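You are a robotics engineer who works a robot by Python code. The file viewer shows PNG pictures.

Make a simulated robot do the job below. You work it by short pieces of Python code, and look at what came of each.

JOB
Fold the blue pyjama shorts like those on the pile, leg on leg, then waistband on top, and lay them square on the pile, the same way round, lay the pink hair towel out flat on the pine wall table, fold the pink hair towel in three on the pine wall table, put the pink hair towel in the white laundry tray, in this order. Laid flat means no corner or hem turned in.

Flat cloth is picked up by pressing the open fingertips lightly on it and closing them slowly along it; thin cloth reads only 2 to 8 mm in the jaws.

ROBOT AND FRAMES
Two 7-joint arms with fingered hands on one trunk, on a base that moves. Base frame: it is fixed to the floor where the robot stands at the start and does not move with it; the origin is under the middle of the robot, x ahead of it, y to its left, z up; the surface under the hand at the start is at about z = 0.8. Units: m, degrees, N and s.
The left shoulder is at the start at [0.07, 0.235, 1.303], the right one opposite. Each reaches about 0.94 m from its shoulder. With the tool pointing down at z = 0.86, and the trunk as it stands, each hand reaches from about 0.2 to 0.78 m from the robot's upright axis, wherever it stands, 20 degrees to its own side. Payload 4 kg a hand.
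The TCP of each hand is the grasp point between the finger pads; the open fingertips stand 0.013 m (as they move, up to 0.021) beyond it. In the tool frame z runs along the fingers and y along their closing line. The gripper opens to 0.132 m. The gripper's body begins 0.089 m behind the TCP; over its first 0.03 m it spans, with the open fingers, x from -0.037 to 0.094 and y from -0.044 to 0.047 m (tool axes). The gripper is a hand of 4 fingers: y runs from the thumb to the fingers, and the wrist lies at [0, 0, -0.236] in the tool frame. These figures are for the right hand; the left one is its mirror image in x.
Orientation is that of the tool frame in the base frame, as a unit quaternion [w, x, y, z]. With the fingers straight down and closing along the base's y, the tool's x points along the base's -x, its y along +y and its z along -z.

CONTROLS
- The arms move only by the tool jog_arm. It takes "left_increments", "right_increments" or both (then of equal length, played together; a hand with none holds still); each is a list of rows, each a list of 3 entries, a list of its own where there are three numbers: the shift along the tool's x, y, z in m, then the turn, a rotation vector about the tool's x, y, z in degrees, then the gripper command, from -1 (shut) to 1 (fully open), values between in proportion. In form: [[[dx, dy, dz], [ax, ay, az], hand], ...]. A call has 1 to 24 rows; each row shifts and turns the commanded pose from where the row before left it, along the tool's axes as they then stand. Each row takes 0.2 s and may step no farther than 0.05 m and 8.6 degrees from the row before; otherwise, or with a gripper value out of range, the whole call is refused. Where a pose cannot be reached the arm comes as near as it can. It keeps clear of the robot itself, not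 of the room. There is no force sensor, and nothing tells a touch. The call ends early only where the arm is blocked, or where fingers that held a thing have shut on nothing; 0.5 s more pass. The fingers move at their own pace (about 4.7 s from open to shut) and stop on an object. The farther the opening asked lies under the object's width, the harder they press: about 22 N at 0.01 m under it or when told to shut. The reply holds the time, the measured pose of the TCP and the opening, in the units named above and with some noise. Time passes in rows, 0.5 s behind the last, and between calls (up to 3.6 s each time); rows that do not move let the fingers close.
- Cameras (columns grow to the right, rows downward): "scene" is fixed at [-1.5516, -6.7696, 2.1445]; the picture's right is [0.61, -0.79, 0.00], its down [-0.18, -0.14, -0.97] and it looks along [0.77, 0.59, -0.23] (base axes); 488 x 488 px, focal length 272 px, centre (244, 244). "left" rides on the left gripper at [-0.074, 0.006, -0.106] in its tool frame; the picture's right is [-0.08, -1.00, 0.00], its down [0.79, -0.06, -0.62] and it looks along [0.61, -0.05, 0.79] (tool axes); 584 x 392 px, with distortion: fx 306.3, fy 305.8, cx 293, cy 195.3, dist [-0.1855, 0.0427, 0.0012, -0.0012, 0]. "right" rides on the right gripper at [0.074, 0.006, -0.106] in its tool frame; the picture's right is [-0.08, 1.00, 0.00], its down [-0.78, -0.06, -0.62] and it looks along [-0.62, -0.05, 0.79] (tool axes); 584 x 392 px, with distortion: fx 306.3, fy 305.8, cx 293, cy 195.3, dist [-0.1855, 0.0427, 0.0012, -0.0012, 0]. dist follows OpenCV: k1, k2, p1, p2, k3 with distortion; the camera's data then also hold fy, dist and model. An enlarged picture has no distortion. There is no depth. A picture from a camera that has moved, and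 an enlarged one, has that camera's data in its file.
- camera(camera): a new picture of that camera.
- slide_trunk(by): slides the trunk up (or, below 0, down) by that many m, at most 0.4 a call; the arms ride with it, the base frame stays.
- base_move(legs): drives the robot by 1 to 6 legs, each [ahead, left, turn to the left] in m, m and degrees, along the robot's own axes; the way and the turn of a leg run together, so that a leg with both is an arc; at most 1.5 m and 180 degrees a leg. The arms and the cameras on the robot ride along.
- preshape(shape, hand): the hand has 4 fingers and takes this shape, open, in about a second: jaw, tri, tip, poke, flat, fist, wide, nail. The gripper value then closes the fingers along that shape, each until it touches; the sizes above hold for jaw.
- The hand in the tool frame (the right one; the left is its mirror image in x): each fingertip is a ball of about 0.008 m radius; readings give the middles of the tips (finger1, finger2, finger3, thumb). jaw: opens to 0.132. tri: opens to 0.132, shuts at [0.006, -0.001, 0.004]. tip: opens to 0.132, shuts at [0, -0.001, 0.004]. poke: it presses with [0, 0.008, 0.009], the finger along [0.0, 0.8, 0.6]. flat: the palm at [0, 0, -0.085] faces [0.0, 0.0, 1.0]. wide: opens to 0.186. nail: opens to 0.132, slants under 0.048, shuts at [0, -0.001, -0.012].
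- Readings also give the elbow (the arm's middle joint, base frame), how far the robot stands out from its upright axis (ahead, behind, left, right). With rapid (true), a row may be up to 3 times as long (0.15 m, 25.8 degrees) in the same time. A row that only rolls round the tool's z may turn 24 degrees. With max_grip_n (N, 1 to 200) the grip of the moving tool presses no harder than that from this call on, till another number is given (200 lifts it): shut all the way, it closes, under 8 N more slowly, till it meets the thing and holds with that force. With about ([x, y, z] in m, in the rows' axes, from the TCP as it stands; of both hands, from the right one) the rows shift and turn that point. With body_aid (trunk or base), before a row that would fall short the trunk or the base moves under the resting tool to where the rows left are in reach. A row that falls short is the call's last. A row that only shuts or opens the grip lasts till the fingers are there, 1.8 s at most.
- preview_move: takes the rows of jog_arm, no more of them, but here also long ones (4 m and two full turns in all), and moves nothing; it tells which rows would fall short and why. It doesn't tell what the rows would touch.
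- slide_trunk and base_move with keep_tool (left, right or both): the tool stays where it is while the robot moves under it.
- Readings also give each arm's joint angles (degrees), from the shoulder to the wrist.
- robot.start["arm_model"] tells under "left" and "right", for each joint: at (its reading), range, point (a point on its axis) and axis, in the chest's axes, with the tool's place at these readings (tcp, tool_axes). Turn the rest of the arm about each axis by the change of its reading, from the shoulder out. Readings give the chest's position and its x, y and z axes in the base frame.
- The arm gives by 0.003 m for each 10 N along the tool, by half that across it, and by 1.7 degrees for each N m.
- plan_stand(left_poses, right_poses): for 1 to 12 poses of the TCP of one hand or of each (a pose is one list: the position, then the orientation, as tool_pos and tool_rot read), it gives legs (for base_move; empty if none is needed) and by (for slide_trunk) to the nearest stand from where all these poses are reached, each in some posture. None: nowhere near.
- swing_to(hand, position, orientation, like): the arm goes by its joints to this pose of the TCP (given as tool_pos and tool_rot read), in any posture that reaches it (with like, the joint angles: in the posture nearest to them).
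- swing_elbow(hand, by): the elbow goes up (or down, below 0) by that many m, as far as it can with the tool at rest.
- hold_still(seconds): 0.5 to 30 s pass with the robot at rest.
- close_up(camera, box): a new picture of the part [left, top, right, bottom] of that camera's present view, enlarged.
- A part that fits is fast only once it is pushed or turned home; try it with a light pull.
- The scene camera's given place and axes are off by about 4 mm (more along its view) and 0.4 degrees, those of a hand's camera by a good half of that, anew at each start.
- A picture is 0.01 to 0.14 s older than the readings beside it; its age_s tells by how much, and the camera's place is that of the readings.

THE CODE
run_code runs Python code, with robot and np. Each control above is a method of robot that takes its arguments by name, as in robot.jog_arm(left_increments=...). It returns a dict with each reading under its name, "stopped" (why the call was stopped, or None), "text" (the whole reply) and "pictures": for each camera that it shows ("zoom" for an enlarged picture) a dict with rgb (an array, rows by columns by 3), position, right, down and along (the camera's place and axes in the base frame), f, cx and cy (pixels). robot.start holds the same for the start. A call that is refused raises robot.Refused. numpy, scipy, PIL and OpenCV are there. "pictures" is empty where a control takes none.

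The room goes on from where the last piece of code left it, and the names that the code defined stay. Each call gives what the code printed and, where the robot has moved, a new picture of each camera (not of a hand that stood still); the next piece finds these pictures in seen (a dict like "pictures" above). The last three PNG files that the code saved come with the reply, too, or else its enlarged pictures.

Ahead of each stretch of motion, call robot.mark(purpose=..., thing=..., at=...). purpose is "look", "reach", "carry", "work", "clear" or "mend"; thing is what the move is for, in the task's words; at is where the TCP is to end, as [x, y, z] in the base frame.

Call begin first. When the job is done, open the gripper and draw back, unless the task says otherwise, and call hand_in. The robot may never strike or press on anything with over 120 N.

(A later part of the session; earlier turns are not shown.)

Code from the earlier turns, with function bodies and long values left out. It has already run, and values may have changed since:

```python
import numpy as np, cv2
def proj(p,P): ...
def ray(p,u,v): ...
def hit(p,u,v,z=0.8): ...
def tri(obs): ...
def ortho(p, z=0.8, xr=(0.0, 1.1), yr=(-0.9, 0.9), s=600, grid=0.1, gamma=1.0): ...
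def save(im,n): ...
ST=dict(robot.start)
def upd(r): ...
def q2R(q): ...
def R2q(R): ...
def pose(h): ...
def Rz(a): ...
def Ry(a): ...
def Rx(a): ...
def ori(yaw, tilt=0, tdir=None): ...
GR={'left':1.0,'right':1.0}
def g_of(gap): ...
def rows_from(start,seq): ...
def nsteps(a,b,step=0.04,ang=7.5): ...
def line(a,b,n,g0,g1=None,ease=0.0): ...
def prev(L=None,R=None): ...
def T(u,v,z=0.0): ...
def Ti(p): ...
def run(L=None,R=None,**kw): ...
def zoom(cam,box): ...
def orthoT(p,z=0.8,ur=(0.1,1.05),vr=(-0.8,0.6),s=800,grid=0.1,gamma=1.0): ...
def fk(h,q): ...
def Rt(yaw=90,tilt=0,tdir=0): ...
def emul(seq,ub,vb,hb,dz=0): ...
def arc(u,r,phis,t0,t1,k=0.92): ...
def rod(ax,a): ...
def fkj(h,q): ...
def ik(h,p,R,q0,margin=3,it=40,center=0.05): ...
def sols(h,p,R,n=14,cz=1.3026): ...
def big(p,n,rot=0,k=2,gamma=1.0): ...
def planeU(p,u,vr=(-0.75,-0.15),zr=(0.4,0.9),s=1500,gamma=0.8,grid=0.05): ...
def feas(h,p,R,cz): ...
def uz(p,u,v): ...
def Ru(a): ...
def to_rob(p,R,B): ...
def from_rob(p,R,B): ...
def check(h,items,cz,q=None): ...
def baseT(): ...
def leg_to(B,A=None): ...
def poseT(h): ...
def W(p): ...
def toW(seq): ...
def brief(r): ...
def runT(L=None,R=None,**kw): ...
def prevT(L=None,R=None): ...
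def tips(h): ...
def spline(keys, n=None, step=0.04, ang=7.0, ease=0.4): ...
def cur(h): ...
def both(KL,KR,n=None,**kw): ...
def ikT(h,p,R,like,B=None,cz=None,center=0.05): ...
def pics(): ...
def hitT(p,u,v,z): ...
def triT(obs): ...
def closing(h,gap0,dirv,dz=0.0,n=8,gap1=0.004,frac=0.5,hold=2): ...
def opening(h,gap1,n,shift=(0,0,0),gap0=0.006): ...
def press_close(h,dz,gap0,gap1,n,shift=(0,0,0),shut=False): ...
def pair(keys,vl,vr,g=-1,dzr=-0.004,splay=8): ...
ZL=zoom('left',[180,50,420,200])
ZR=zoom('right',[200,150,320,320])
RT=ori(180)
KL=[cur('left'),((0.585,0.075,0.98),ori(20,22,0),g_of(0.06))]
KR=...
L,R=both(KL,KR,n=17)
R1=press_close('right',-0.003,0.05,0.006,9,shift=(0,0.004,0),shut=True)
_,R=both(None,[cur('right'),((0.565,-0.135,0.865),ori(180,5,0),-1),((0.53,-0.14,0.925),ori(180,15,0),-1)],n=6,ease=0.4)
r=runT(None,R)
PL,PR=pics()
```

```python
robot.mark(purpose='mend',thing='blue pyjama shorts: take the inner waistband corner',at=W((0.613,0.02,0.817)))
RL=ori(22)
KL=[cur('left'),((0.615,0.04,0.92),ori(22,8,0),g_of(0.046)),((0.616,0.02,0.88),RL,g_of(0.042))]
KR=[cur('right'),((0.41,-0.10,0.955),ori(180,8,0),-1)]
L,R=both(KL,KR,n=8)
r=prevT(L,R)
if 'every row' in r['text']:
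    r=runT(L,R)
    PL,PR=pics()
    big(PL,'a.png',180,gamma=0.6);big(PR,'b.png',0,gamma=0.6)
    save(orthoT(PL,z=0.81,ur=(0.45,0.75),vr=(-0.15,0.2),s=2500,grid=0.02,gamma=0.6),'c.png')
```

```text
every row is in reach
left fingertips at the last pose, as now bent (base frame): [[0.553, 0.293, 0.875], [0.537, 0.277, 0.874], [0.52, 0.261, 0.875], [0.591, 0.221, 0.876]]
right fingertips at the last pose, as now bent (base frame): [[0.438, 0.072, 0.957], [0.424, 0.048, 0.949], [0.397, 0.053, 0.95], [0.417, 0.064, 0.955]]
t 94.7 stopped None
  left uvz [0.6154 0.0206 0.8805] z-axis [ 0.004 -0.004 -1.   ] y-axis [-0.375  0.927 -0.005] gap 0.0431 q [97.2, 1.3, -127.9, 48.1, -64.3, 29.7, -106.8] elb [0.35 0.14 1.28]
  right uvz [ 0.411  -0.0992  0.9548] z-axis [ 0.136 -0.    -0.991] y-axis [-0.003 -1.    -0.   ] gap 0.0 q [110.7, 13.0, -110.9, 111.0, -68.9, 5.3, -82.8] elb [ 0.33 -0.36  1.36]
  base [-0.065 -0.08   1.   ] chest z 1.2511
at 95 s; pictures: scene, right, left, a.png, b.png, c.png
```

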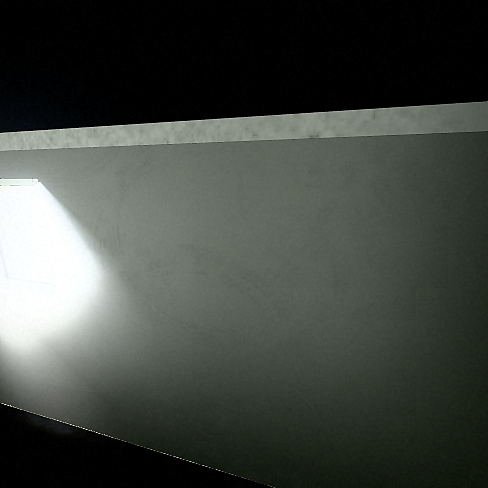

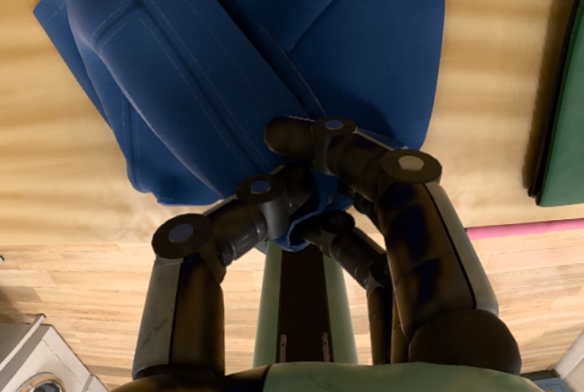

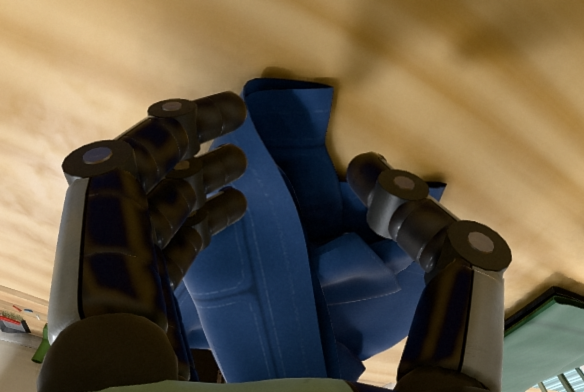

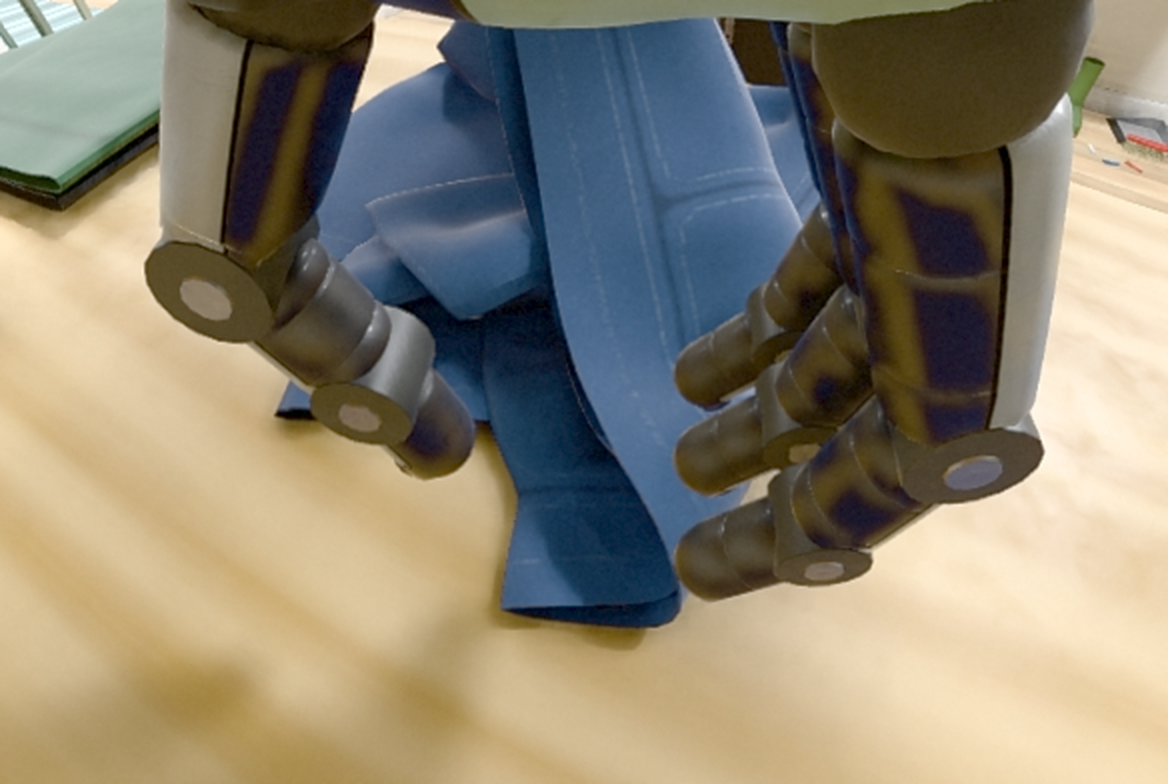

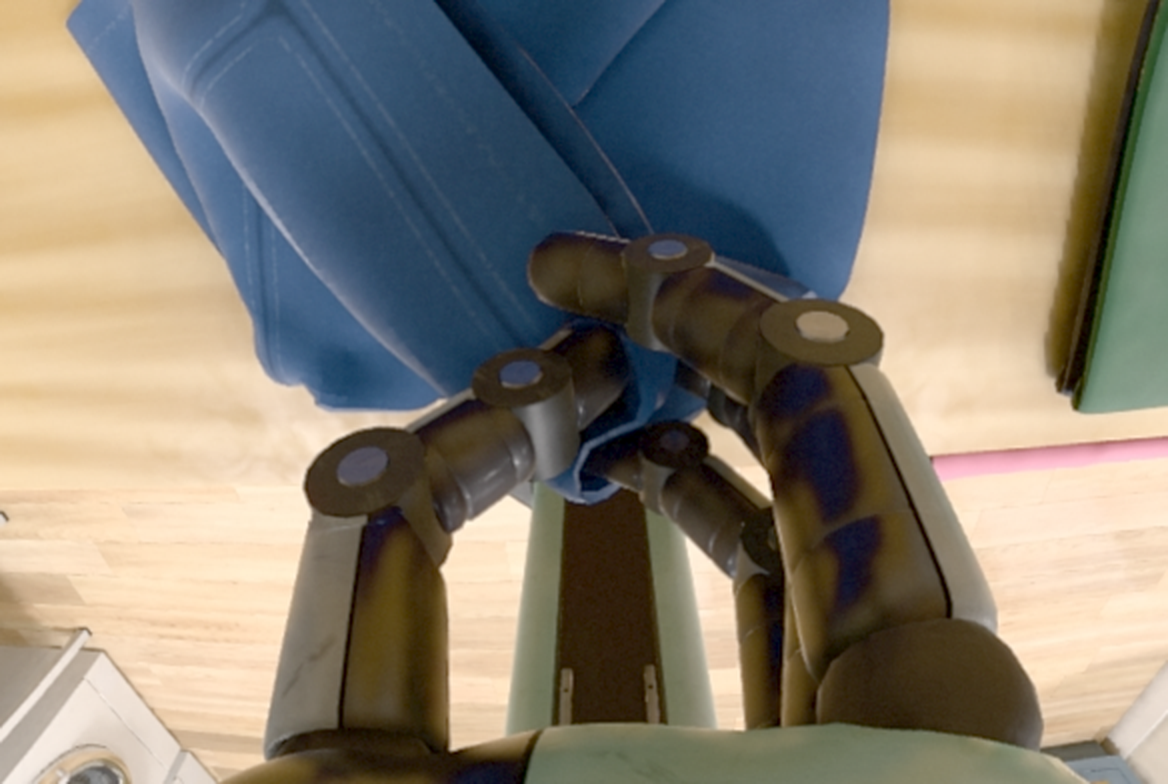

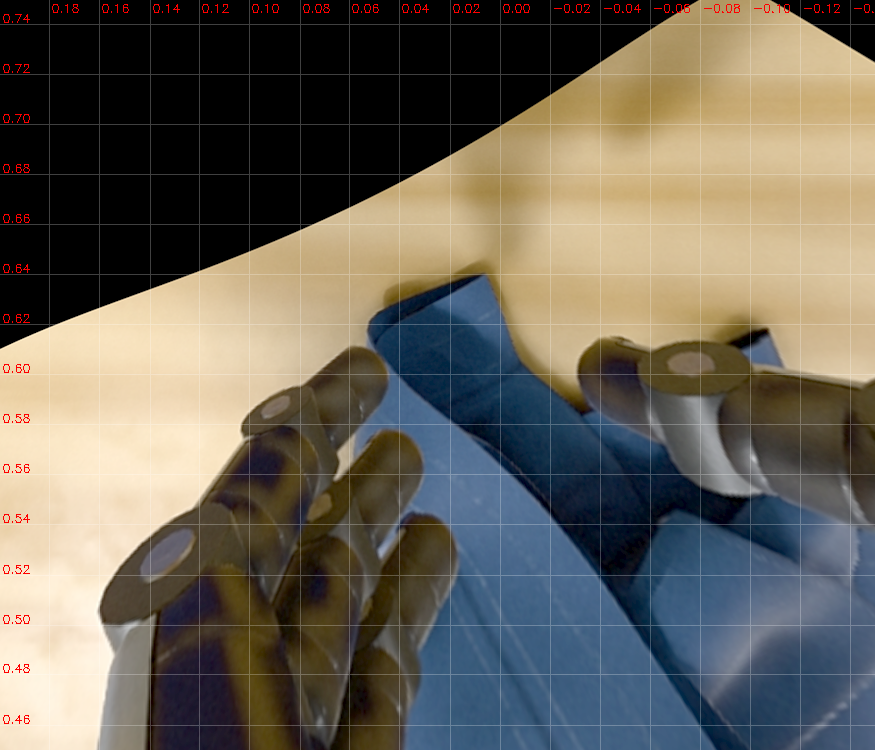

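```python
e1=np.array([-0.37,0.93,0]);e2=np.array([-0.93,-0.37,0]);c0=np.array([0.640,0.006,0])
pa=c0+0.0*e1+0.021*e2;pb=c0+0.017*e1+0.021*e2
L,_=both([cur('left'),(pa+[0,0,0.84],RL,GR['left']),(pa+0.004*e1+[0,0,0.826],RL,GR['left']),(pb+[0,0,0.8205],RL,GR['left']),(pb+[0,0,0.8165],RL,GR['left'])],None,n=9,ease=0.5)
r=runT(L)
PL=robot.camera(camera='left')['pictures']['left'];big(PL,'a.png',0,gamma=0.55)
```

```text
t 97.1 stopped None
  left uvz [0.6152 0.0148 0.819 ] z-axis [-0.002  0.006 -1.   ] y-axis [-0.377  0.926  0.006] gap 0.0428 q [88.6, -3.6, -129.9, 36.8, -62.6, 29.6, -109.8] elb [0.35 0.11 1.22]
  right uvz [ 0.4104 -0.0996  0.9551] z-axis [ 0.137  0.002 -0.991] y-axis [-0.003 -1.    -0.002] gap 0.0 q [110.7, 13.0, -111.0, 111.0, -68.8, 5.2, -82.8] elb [ 0.33 -0.36  1.36]
  base [-0.065 -0.08   1.   ] chest z 1.2517
at 97 s; pictures: scene, left, a.png
```

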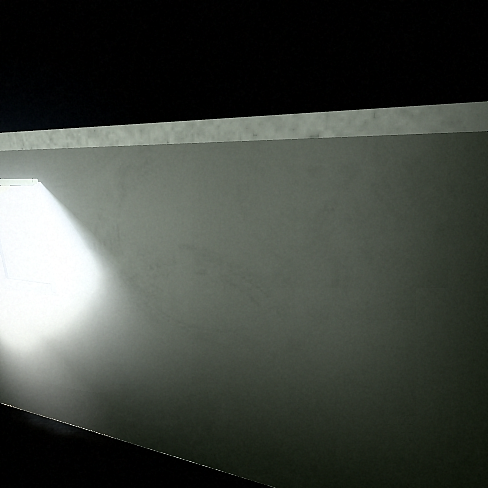

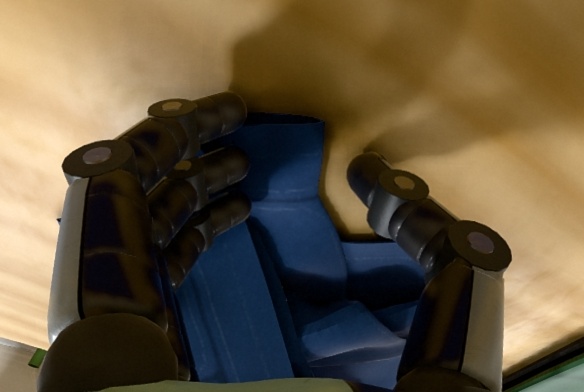

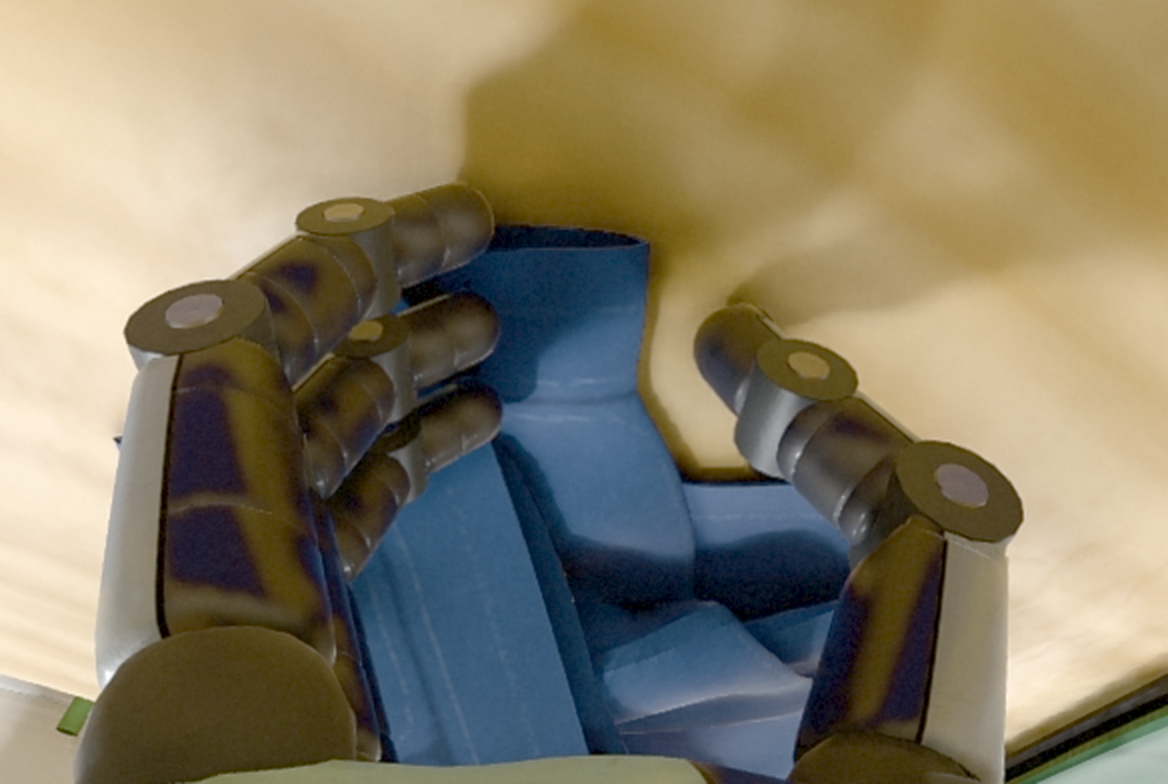

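```python
r=runT(closing('left',0.043,e1,-0.0005,n=9,frac=0.45,hold=1))
print(ST['left_fingertips'])
PL=robot.camera(camera='left')['pictures']['left'];big(PL,'a.png',0,gamma=0.55)
```

```text
t 99.6 stopped None
  left uvz [0.608  0.0303 0.8179] z-axis [ 0.002  0.004 -1.   ] y-axis [-0.375  0.927  0.003] gap 0.0104 q [89.9, 1.3, -127.0, 44.2, -62.2, 25.1, -108.9] elb [0.35 0.14 1.23]
  right uvz [ 0.4103 -0.0997  0.9553] z-axis [ 0.137  0.002 -0.991] y-axis [-0.003 -1.    -0.002] gap 0.0 q [110.7, 13.0, -111.0, 111.0, -68.9, 5.2, -82.8] elb [ 0.33 -0.36  1.36]
  base [-0.065 -0.08   1.   ] chest z 1.2516
[[-0.0233, 0.0033, 0.0009], [-0.0007, 0.0119, 0.0047], [0.023, 0.0051, 0.0025], [-0.0002, -0.0048, -0.0003]]
at 100 s; pictures: scene, left, a.png
```

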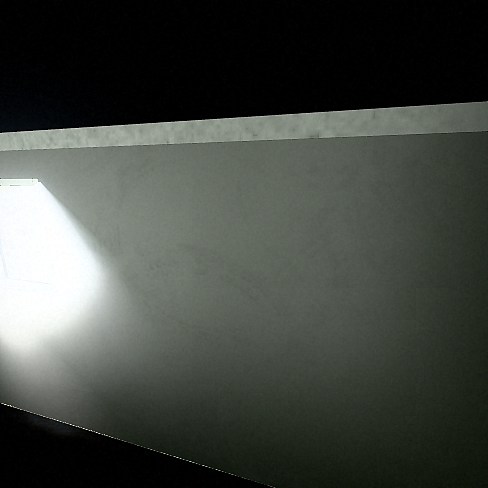

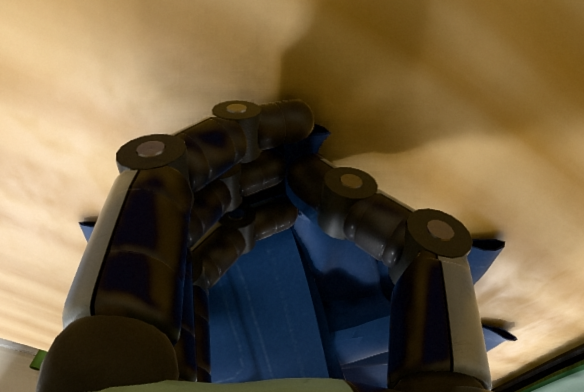

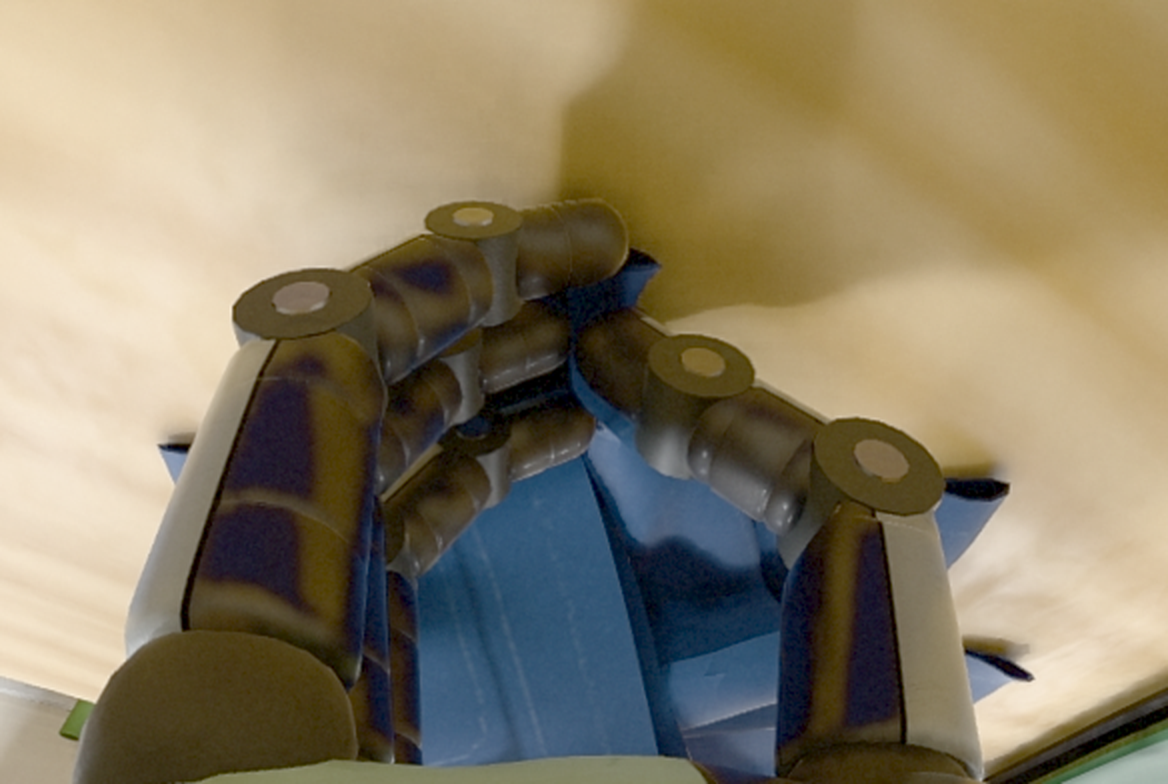

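```python
robot.mark(purpose='mend',thing='blue pyjama shorts: hang them open by the waistband',at=W((0.5,0.06,1.33)))
KL=[cur('left'),((0.60,0.05,0.88),ori(35,3,0),-1),((0.57,0.13,0.99),ori(85,15,0),-1),((0.53,0.20,1.10),ori(135,28,0),-1),((0.51,0.225,1.20),ori(175,38,0),-1)]
KR=[cur('right'),((0.44,-0.11,1.03),ori(180,22,0),-1),((0.51,-0.115,1.20),ori(180,45,0),-1)]
L,R=both(KL,KR,n=22,ease=0.25)
r=prevT(L,R)
if 'every row' in r['text']:
    r=runT(L,R)
    print(ST['left_fingertips'],ST['right_fingertips'])
    PL,PR=pics()
    big(PL,'a.png',0,gamma=0.6);big(PR,'b.png',0,gamma=0.6)
```

```text
every row is in reach
left fingertips at the last pose, as now bent (base frame): [[0.374, 0.394, 1.183], [0.396, 0.391, 1.194], [0.41, 0.402, 1.21], [0.388, 0.406, 1.199]]
right fingertips at the last pose, as now bent (base frame): [[0.529, 0.095, 1.216], [0.525, 0.072, 1.195], [0.499, 0.081, 1.183], [0.514, 0.087, 1.2]]
STOP time_s: 101.7
left_tool_pos: [0.4847, 0.3303, 0.9772]
left_tool_rot: [-0.102, 0.768, -0.629, 0.06]
left_finger_gap: 0.0
left_shape: jaw
left_fingertips: [[-0.0228, -0.006, -0.0006], [0.0001, 0.0117, 0.0074], [0.0235, -0.0048, -0.0004], [0.0005, 0.0039, -0.0011]]
left_joint angles: [105.9, 33.9, -109.2, 89.9, -71.6, 2.1, -44.9]
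left_elbow: [0.156, 0.4129, 1.3259]
right_tool_pos: [0.4543, 0.066, 1.0479]
right_tool_rot: [-0.039, 0.959, 0.187, 0.211]
right_finger_gap: 0.0
right_shape: jaw
right_fingertips: [[0.0232, -0.0036, 0.0009], [0.0002, 0.0166, 0.0075], [-0.023, -0.0013, 0.0008], [0.0, -0.0024, -0.0001]]
right_joint angles: [124.7, 13.9, -111.2, 118.9, -69.4, -0.5, -76.6]
right_elbow: [0.4141, -0.232, 1.4389]
left joints allow a turn about the tool's z of: [140.0, -220.0]
right joints allow a turn about the tool's z of: [250.0, -100.0]
trunk travel left (down, up): [-0.732, 0.208]
robot x, y, heading: [-0.0305, -0.0985, 23.0]
stands out: [0.68, 0.29, 0.49, 0.36]
chest position: [-0.0259, -0.0972, 1.2526]
chest axes: [[0.925, 0.38, -0.0033], [-0.38, 0.925, -0.0012], [0.0026, 0.0023, 1.0]]
stopped in row 9 (left hand): the held thing left the tool; the commanded pose is now the measured one
t 101.7 stopped stopped in row 9 (left hand): the held thing left the tool; the commanded pose is now the measured one
  left uvz [0.5731 0.1247 0.9772] z-axis [ 0.235 -0.007 -0.972] y-axis [-0.955  0.184 -0.232] gap 0.0 q [105.9, 33.9, -109.2, 89.9, -71.6, 2.1, -44.9] elb [0.3  0.32 1.33]
  right uvz [ 0.4459 -0.109   1.0479] z-axis [ 0.419 -0.004 -0.908] y-axis [ 0.    -1.     0.004] gap 0.0 q [124.7, 13.9, -111.2, 118.9, -69.4, -0.5, -76.6] elb [ 0.3  -0.37  1.44]
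  base [-0.065 -0.08   1.   ] chest z 1.2526
[[-0.0228, -0.006, -0.0006], [0.0001, 0.0117, 0.0074], [0.0235, -0.0048, -0.0004], [0.0005, 0.0039, -0.0011]] [[0.0232, -0.0036, 0.0009], [0.0002, 0.0166, 0.0075], [-0.023, -0.0013, 0.0008], [0.0, -0.0024, -0.0001]]
at 102 s; pictures: scene, right, left, a.png, b.png
```

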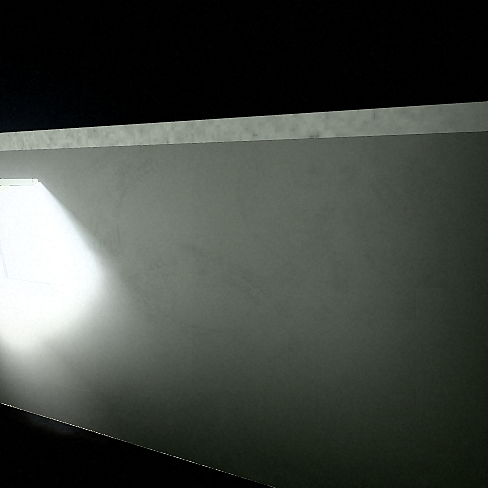

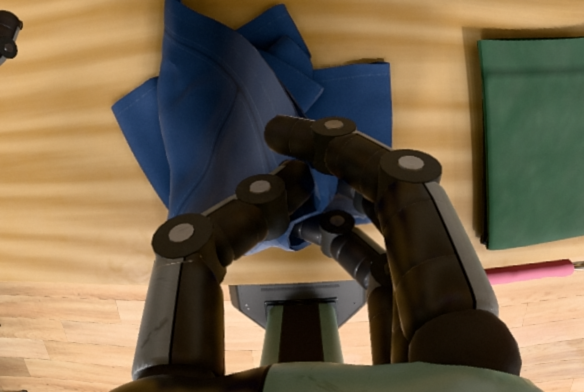

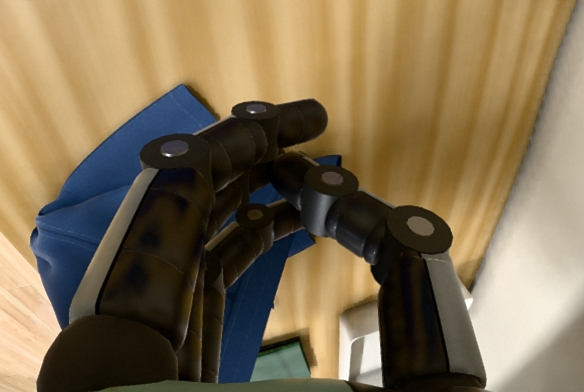

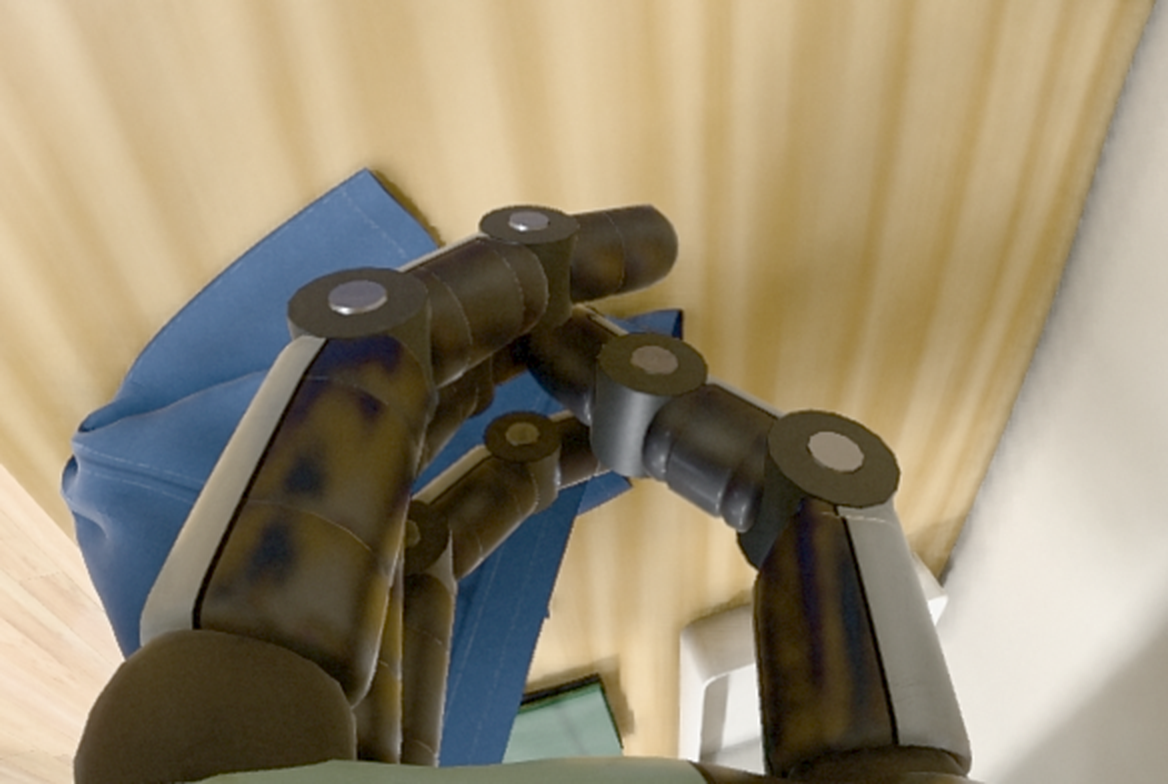

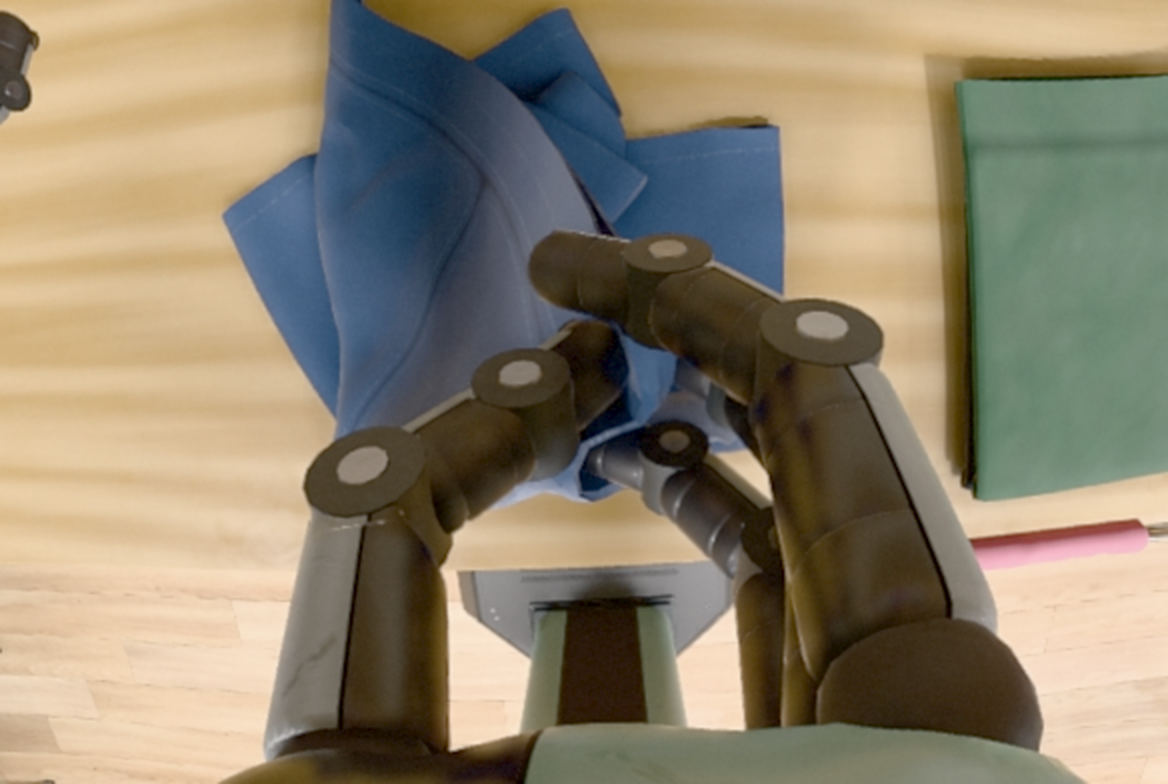

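```python
Z=zoom('right',[100,0,400,150]);big(Z,'b.png',0,gamma=0.6)
print(hitT(PL,341,155,0.812),hitT(PL,183,84,0.808))
robot.mark(purpose='mend',thing='blue pyjama shorts: take the inner waistband corner again',at=W((0.62,0.02,0.817)))
L,_=both([cur('left'),((0.645,0.045,0.93),ori(50,10,0),g_of(0.06))],None,n=9,ease=0.3)
r=prevT(L)
if 'every row' in r['text']:
    r=runT(L)
    PL,PR=pics()
    big(PL,'a.png',0,gamma=0.6)
    save(orthoT(PL,z=0.81,ur=(0.45,0.75),vr=(-0.15,0.2),s=2500,grid=0.02,gamma=0.6),'c.png')
```

```text
[0.6547 0.0225 0.812 ] [0.5158 0.1274 0.808 ]
every row is in reach
left fingertips at the last pose, as now bent (base frame): [[0.588, 0.306, 0.928], [0.577, 0.286, 0.922], [0.574, 0.262, 0.922], [0.588, 0.281, 0.929]]
t 105.7 stopped None
  left uvz [0.6461 0.0439 0.93  ] z-axis [ 0.17   0.004 -0.985] y-axis [-0.757  0.64  -0.128] gap 0.0515 q [100.3, 9.8, -117.7, 56.9, -66.6, 14.8, -80.1] elb [0.35 0.19 1.3 ]
  right uvz [ 0.4466 -0.1101  1.0478] z-axis [ 0.417 -0.006 -0.909] y-axis [-0.002 -1.     0.005] gap 0.0 q [124.8, 13.9, -111.1, 119.0, -69.5, -0.4, -76.5] elb [ 0.3  -0.37  1.44]
  base [-0.065 -0.08   1.   ] chest z 1.2522
at 106 s; pictures: scene, left, b.png, a.png, c.png
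```

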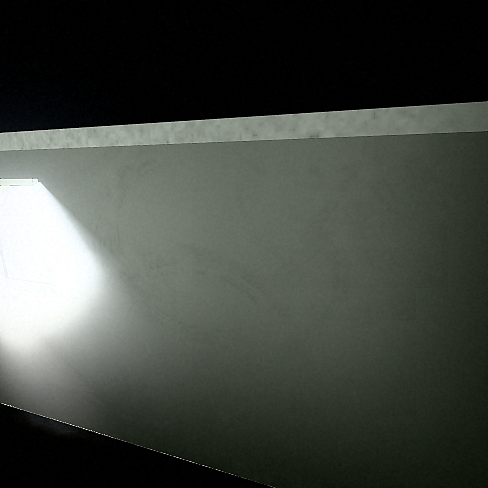

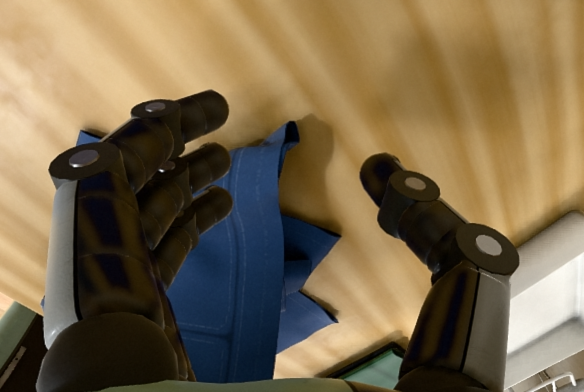

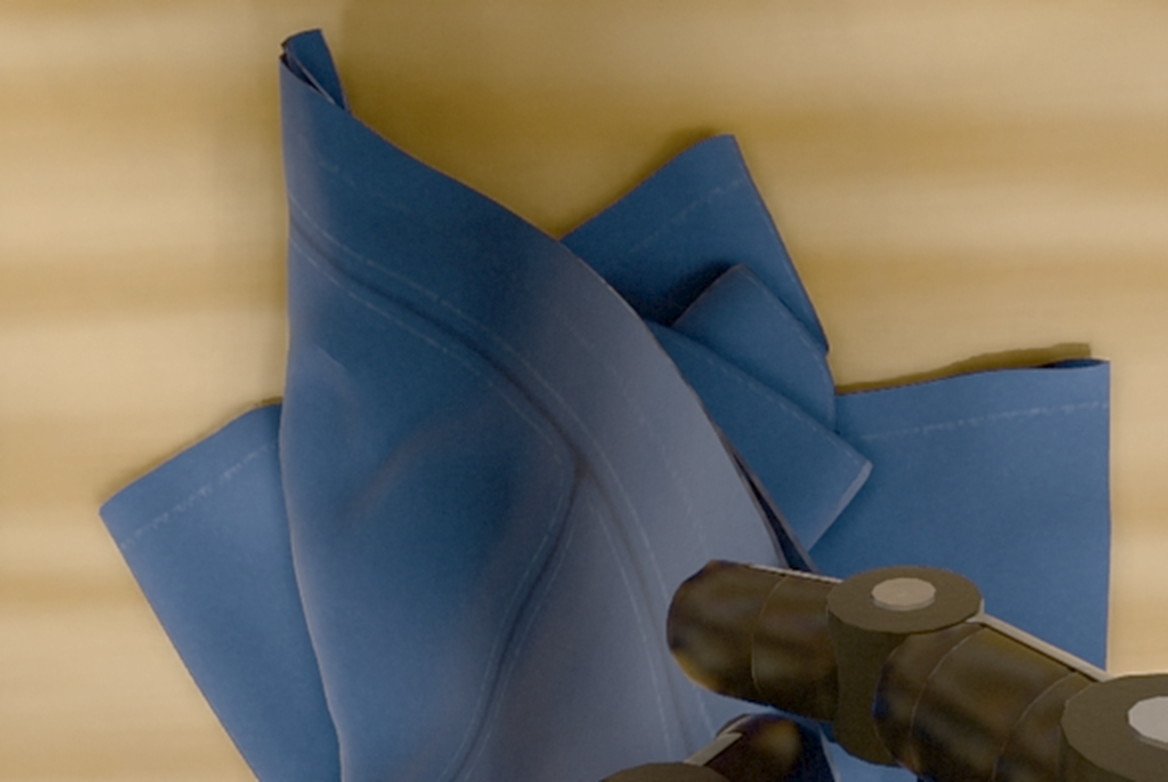

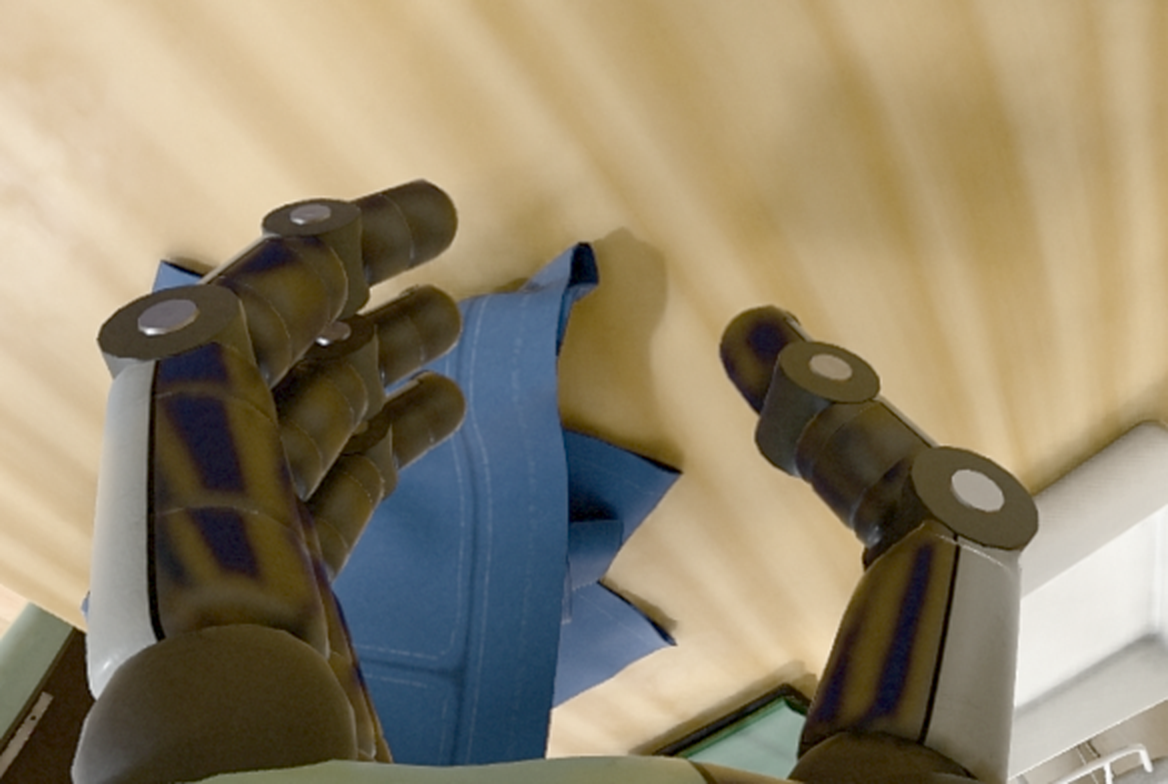

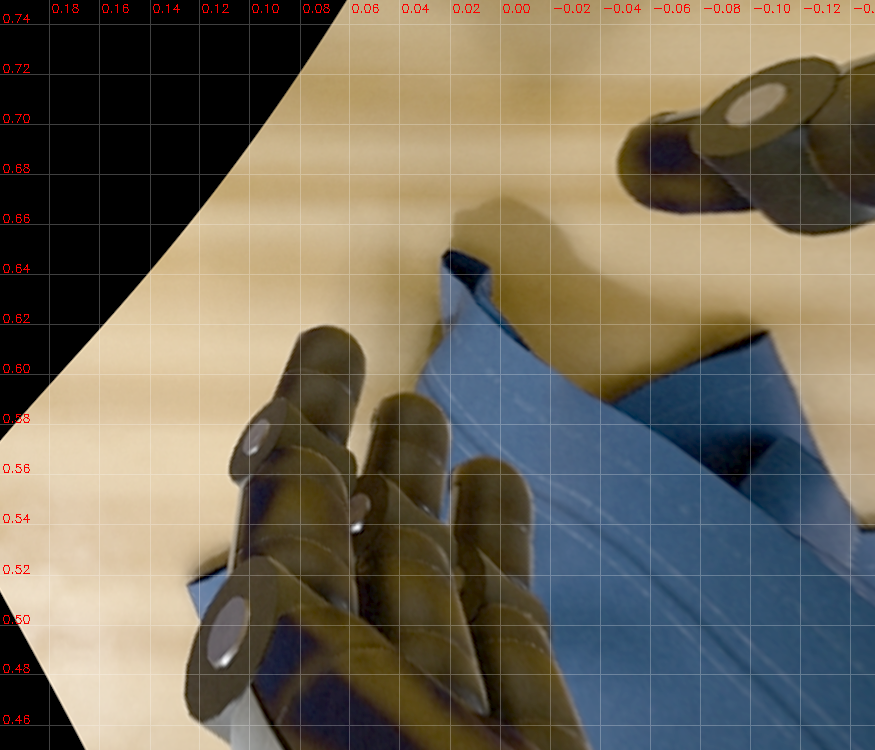

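```python
ZL=zoom('left',[220,90,340,220]);big(ZL,'a.png',0,gamma=0.55)
print('tip',triT([(Z,160,15),(PL,297,141)]))
print('tip left',triT([(Z,141,22),(PL,291,122)]))
print('top edge bend',triT([(Z,142,32),(PL,283,145)]))
print('band low edge',triT([(Z,146,108),(PL,236,150)]))
print('junction',triT([(Z,290,228),(PL,231,332)]))
```

```text
tip (array([0.6425, 0.0143, 0.8278]), [array([ 1.5, -4. ]), array([-3. , -0.1])])
tip left (array([0.6454, 0.0281, 0.8204]), [array([ 2.8, -7.7]), array([-5.9, -0.2])])
top edge bend (array([0.6324, 0.0225, 0.8356]), [array([ 2.7, -6.7]), array([-5.3, -0.2])])
band low edge (array([0.5985, 0.0351, 0.8172]), [array([ 2.8, -4.7]), array([-4.3, -0.1])])
junction (array([ 0.5095, -0.0614,  0.8903]), [array([ 2.5, -3.5]), array([-2.7,  0.1])])
at 106 s; pictures: a.png
```

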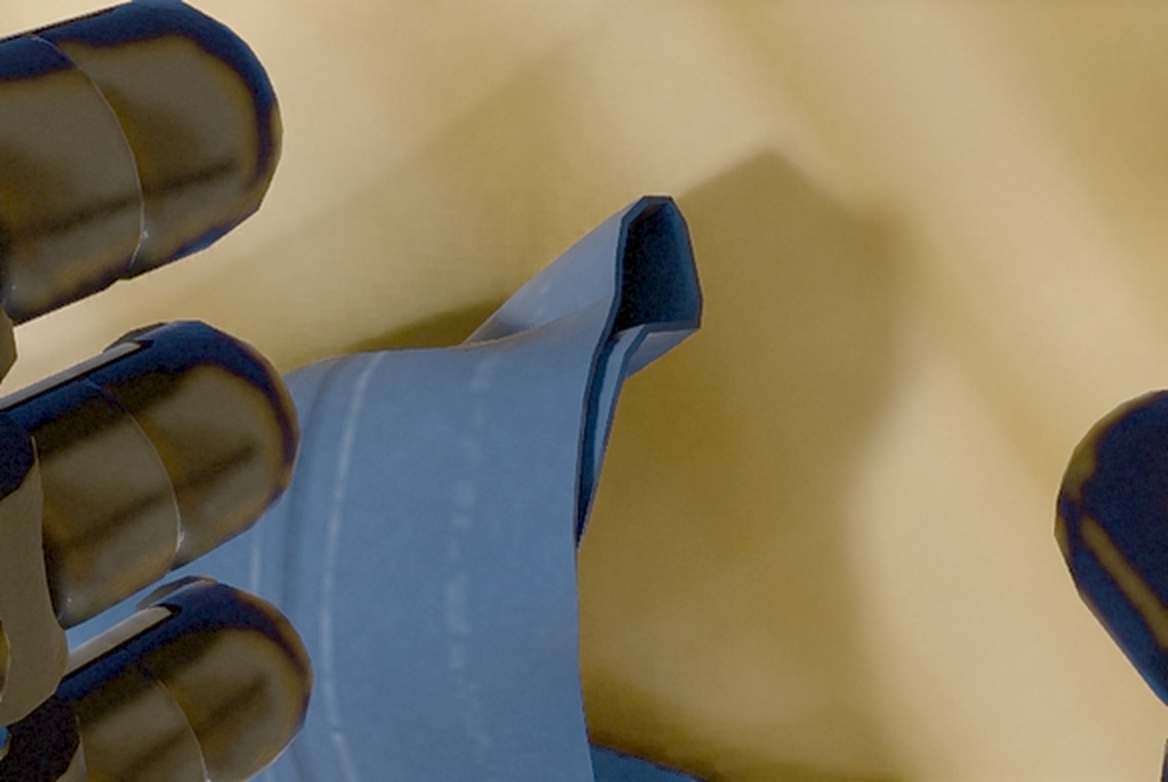

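```python
RL=ori(8,6,0)
L,_=both([cur('left'),((0.665,0.025,0.87),ori(22,6,0),g_of(0.055)),((0.655,0.02,0.83),RL,g_of(0.055)),((0.617,0.018,0.825),RL,g_of(0.055))],None,n=10,ease=0.4)
r=prevT(L)
if 'every row' in r['text']:
    r=runT(L)
    PL,PR=pics()
    big(PL,'a.png',0,gamma=0.6)
```

```text
every row is in reach
left fingertips at the last pose, as now bent (base frame): [[0.569, 0.291, 0.822], [0.549, 0.279, 0.818], [0.529, 0.268, 0.816], [0.585, 0.216, 0.822]]
t 108.3 stopped None
  left uvz [0.6175 0.0178 0.8246] z-axis [ 0.106 -0.001 -0.994] y-axis [-0.137  0.99  -0.016] gap 0.0547 q [91.8, 4.8, -124.1, 53.6, -58.5, 15.8, -117.7] elb [0.35 0.16 1.25]
  right uvz [ 0.4471 -0.1107  1.0476] z-axis [ 0.417 -0.006 -0.909] y-axis [-0.002 -1.     0.005] gap 0.0 q [124.8, 13.9, -111.1, 118.9, -69.5, -0.4, -76.5] elb [ 0.3  -0.37  1.44]
  base [-0.065 -0.08   1.   ] chest z 1.2522
at 108 s; pictures: scene, left, a.png
```

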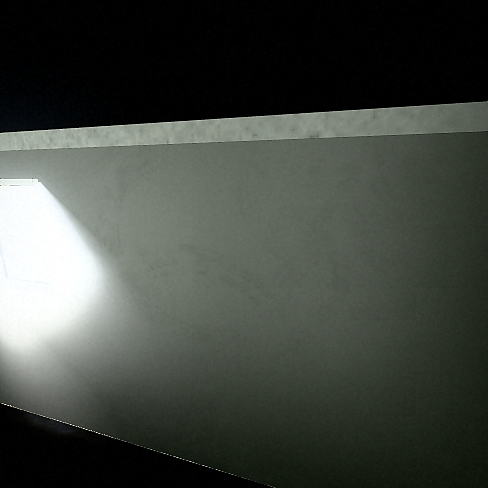

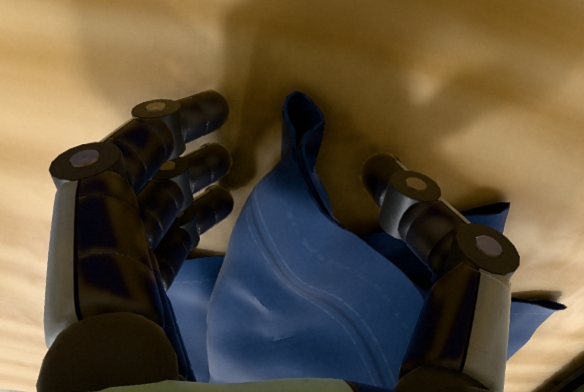

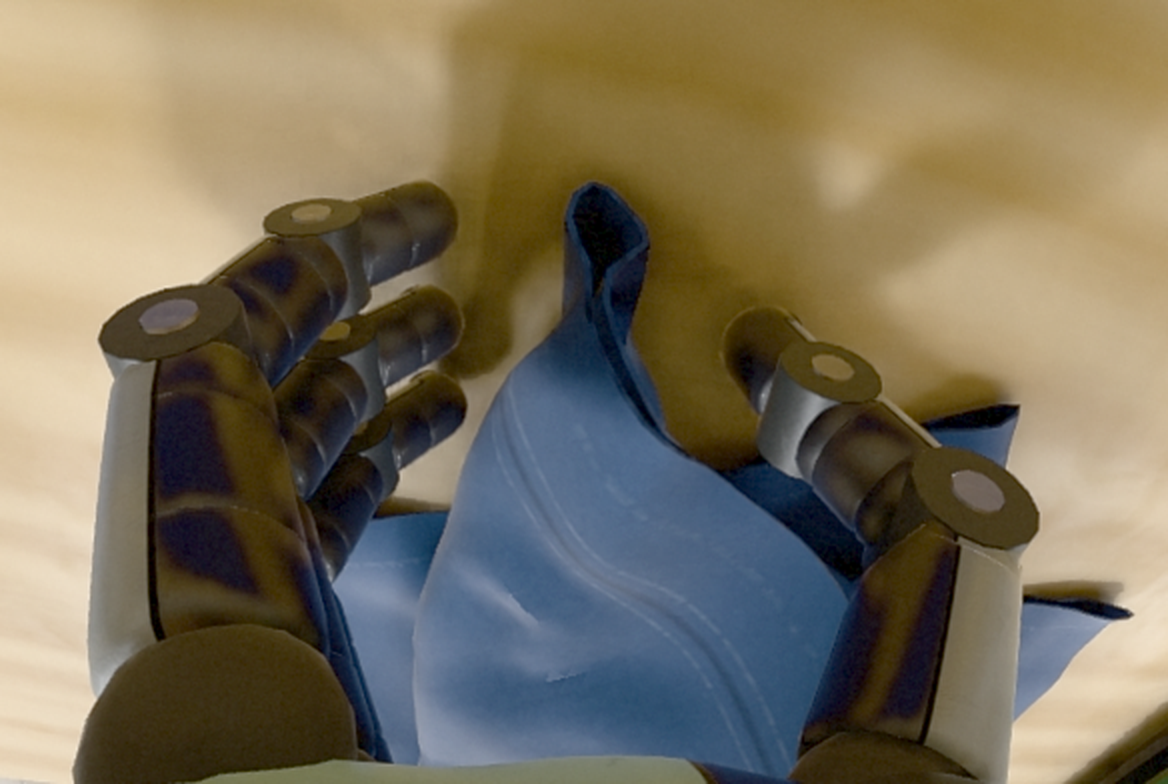

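```python
r=runT(press_close('left',0.004,0.052,0.006,9,shift=(-0.002,0,0),shut=True))
print(ST['left_fingertips'])
PL=robot.camera(camera='left')['pictures']['left'];big(PL,'a.png',0,gamma=0.55)
```

```text
t 111.9 stopped None
  left uvz [0.6158 0.0174 0.8287] z-axis [ 0.105 -0.001 -0.995] y-axis [-0.137  0.99  -0.015] gap 0.0097 q [92.3, 5.2, -123.8, 54.6, -58.8, 15.6, -117.4] elb [0.35 0.16 1.25]
  right uvz [ 0.4467 -0.1104  1.0478] z-axis [ 0.417 -0.006 -0.909] y-axis [-0.002 -1.     0.005] gap 0.0 q [124.8, 13.9, -111.1, 119.0, -69.5, -0.4, -76.5] elb [ 0.3  -0.37  1.44]
  base [-0.065 -0.08   1.   ] chest z 1.2522
[[-0.0232, 0.0046, 0.0015], [0.0001, 0.0156, 0.0049], [0.0233, 0.0064, 0.0032], [0.0, -0.0046, -0.0008]]
at 112 s; pictures: scene, left, a.png
```

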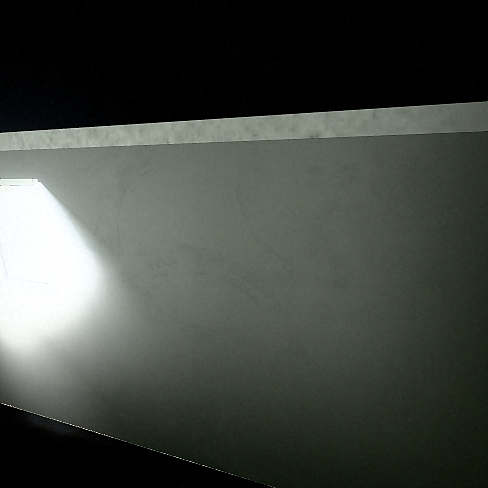

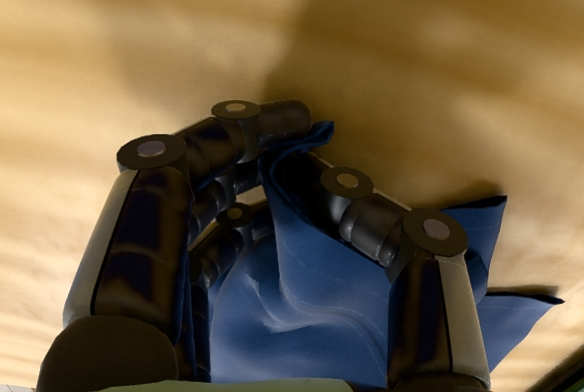

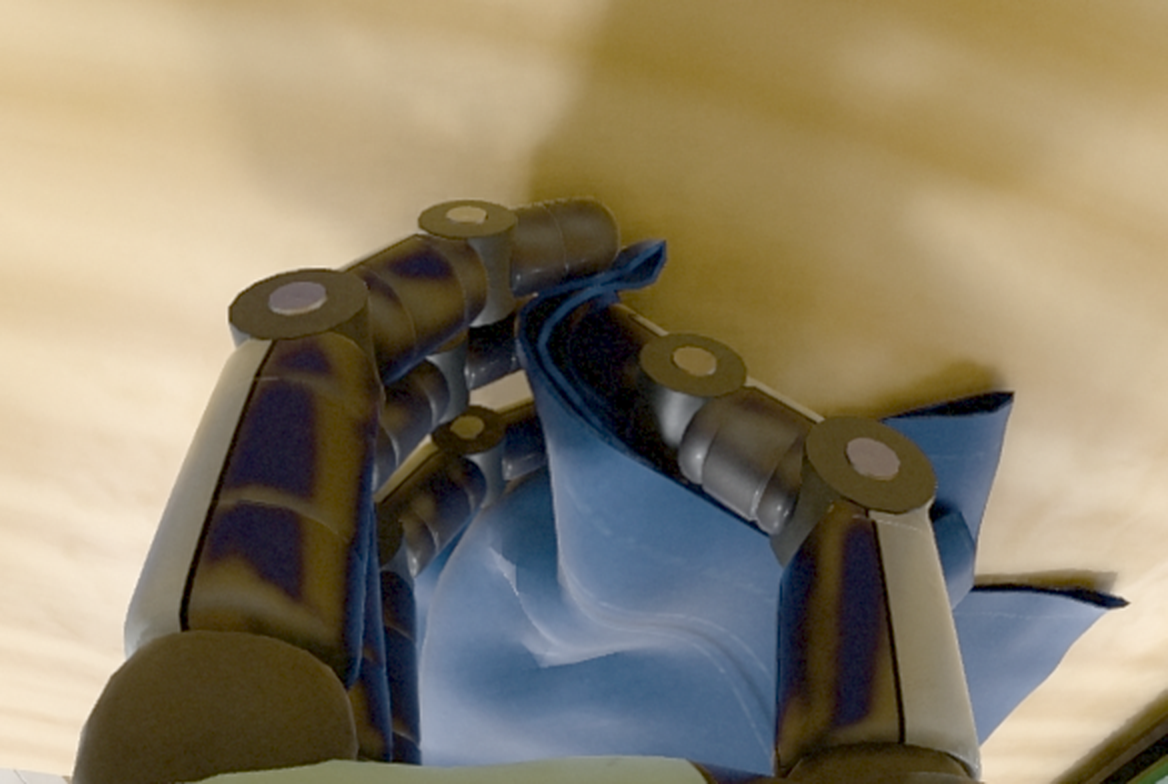

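```python
robot.mark(purpose='mend',thing='blue pyjama shorts: hang them open by the waistband',at=W((0.52,0.06,1.33)))
KL=[cur('left'),((0.60,0.045,0.90),ori(8,12,0),-1),((0.56,0.15,1.05),ori(4,30,0),-1),((0.52,0.215,1.20),ori(0,45,0),-1)]
KR=[cur('right'),((0.47,-0.112,1.10),ori(180,33,0),-1),((0.52,-0.115,1.20),ori(180,45,0),-1)]
L,R=both(KL,KR,n=16,ease=0.3)
r=prevT(L,R)
if 'every row' in r['text']:
    r=runT(L,R)
    print(ST['left_fingertips'],ST['right_fingertips'])
    PL,PR=pics()
    big(PL,'a.png',0,gamma=0.6);big(PR,'b.png',0,gamma=0.6)
```

```text
every row is in reach
left fingertips at the last pose, as now bent (base frame): [[0.415, 0.405, 1.214], [0.398, 0.41, 1.196], [0.385, 0.396, 1.181], [0.401, 0.39, 1.2]]
right fingertips at the last pose, as now bent (base frame): [[0.539, 0.098, 1.216], [0.535, 0.075, 1.195], [0.509, 0.084, 1.183], [0.524, 0.09, 1.2]]
t 116.0 stopped None
  left uvz [0.5181 0.2153 1.1999] z-axis [ 0.71  -0.004 -0.704] y-axis [ 0.003  1.    -0.002] gap 0.0 q [139.8, 61.5, -113.4, 125.1, -72.3, -9.2, -118.6] elb [0.13 0.45 1.39]
  right uvz [ 0.5194 -0.1097  1.2007] z-axis [ 0.708  0.007 -0.706] y-axis [ 0.007 -1.    -0.003] gap 0.0 q [139.8, 15.0, -111.4, 114.8, -69.5, -4.4, -81.8] elb [ 0.24 -0.38  1.51]
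  base [-0.065 -0.08   1.   ] chest z 1.2523
[[-0.0226, 0.0001, 0.0018], [0.0002, 0.0153, 0.008], [0.0232, -0.0024, 0.0008], [-0.0003, -0.0036, 0.0005]] [[0.0232, -0.0036, 0.0009], [-0.0001, 0.0144, 0.0074], [-0.0231, -0.0017, 0.002], [-0.0002, -0.0025, 0.0011]]
at 116 s; pictures: scene, right, left, a.png, b.png
```

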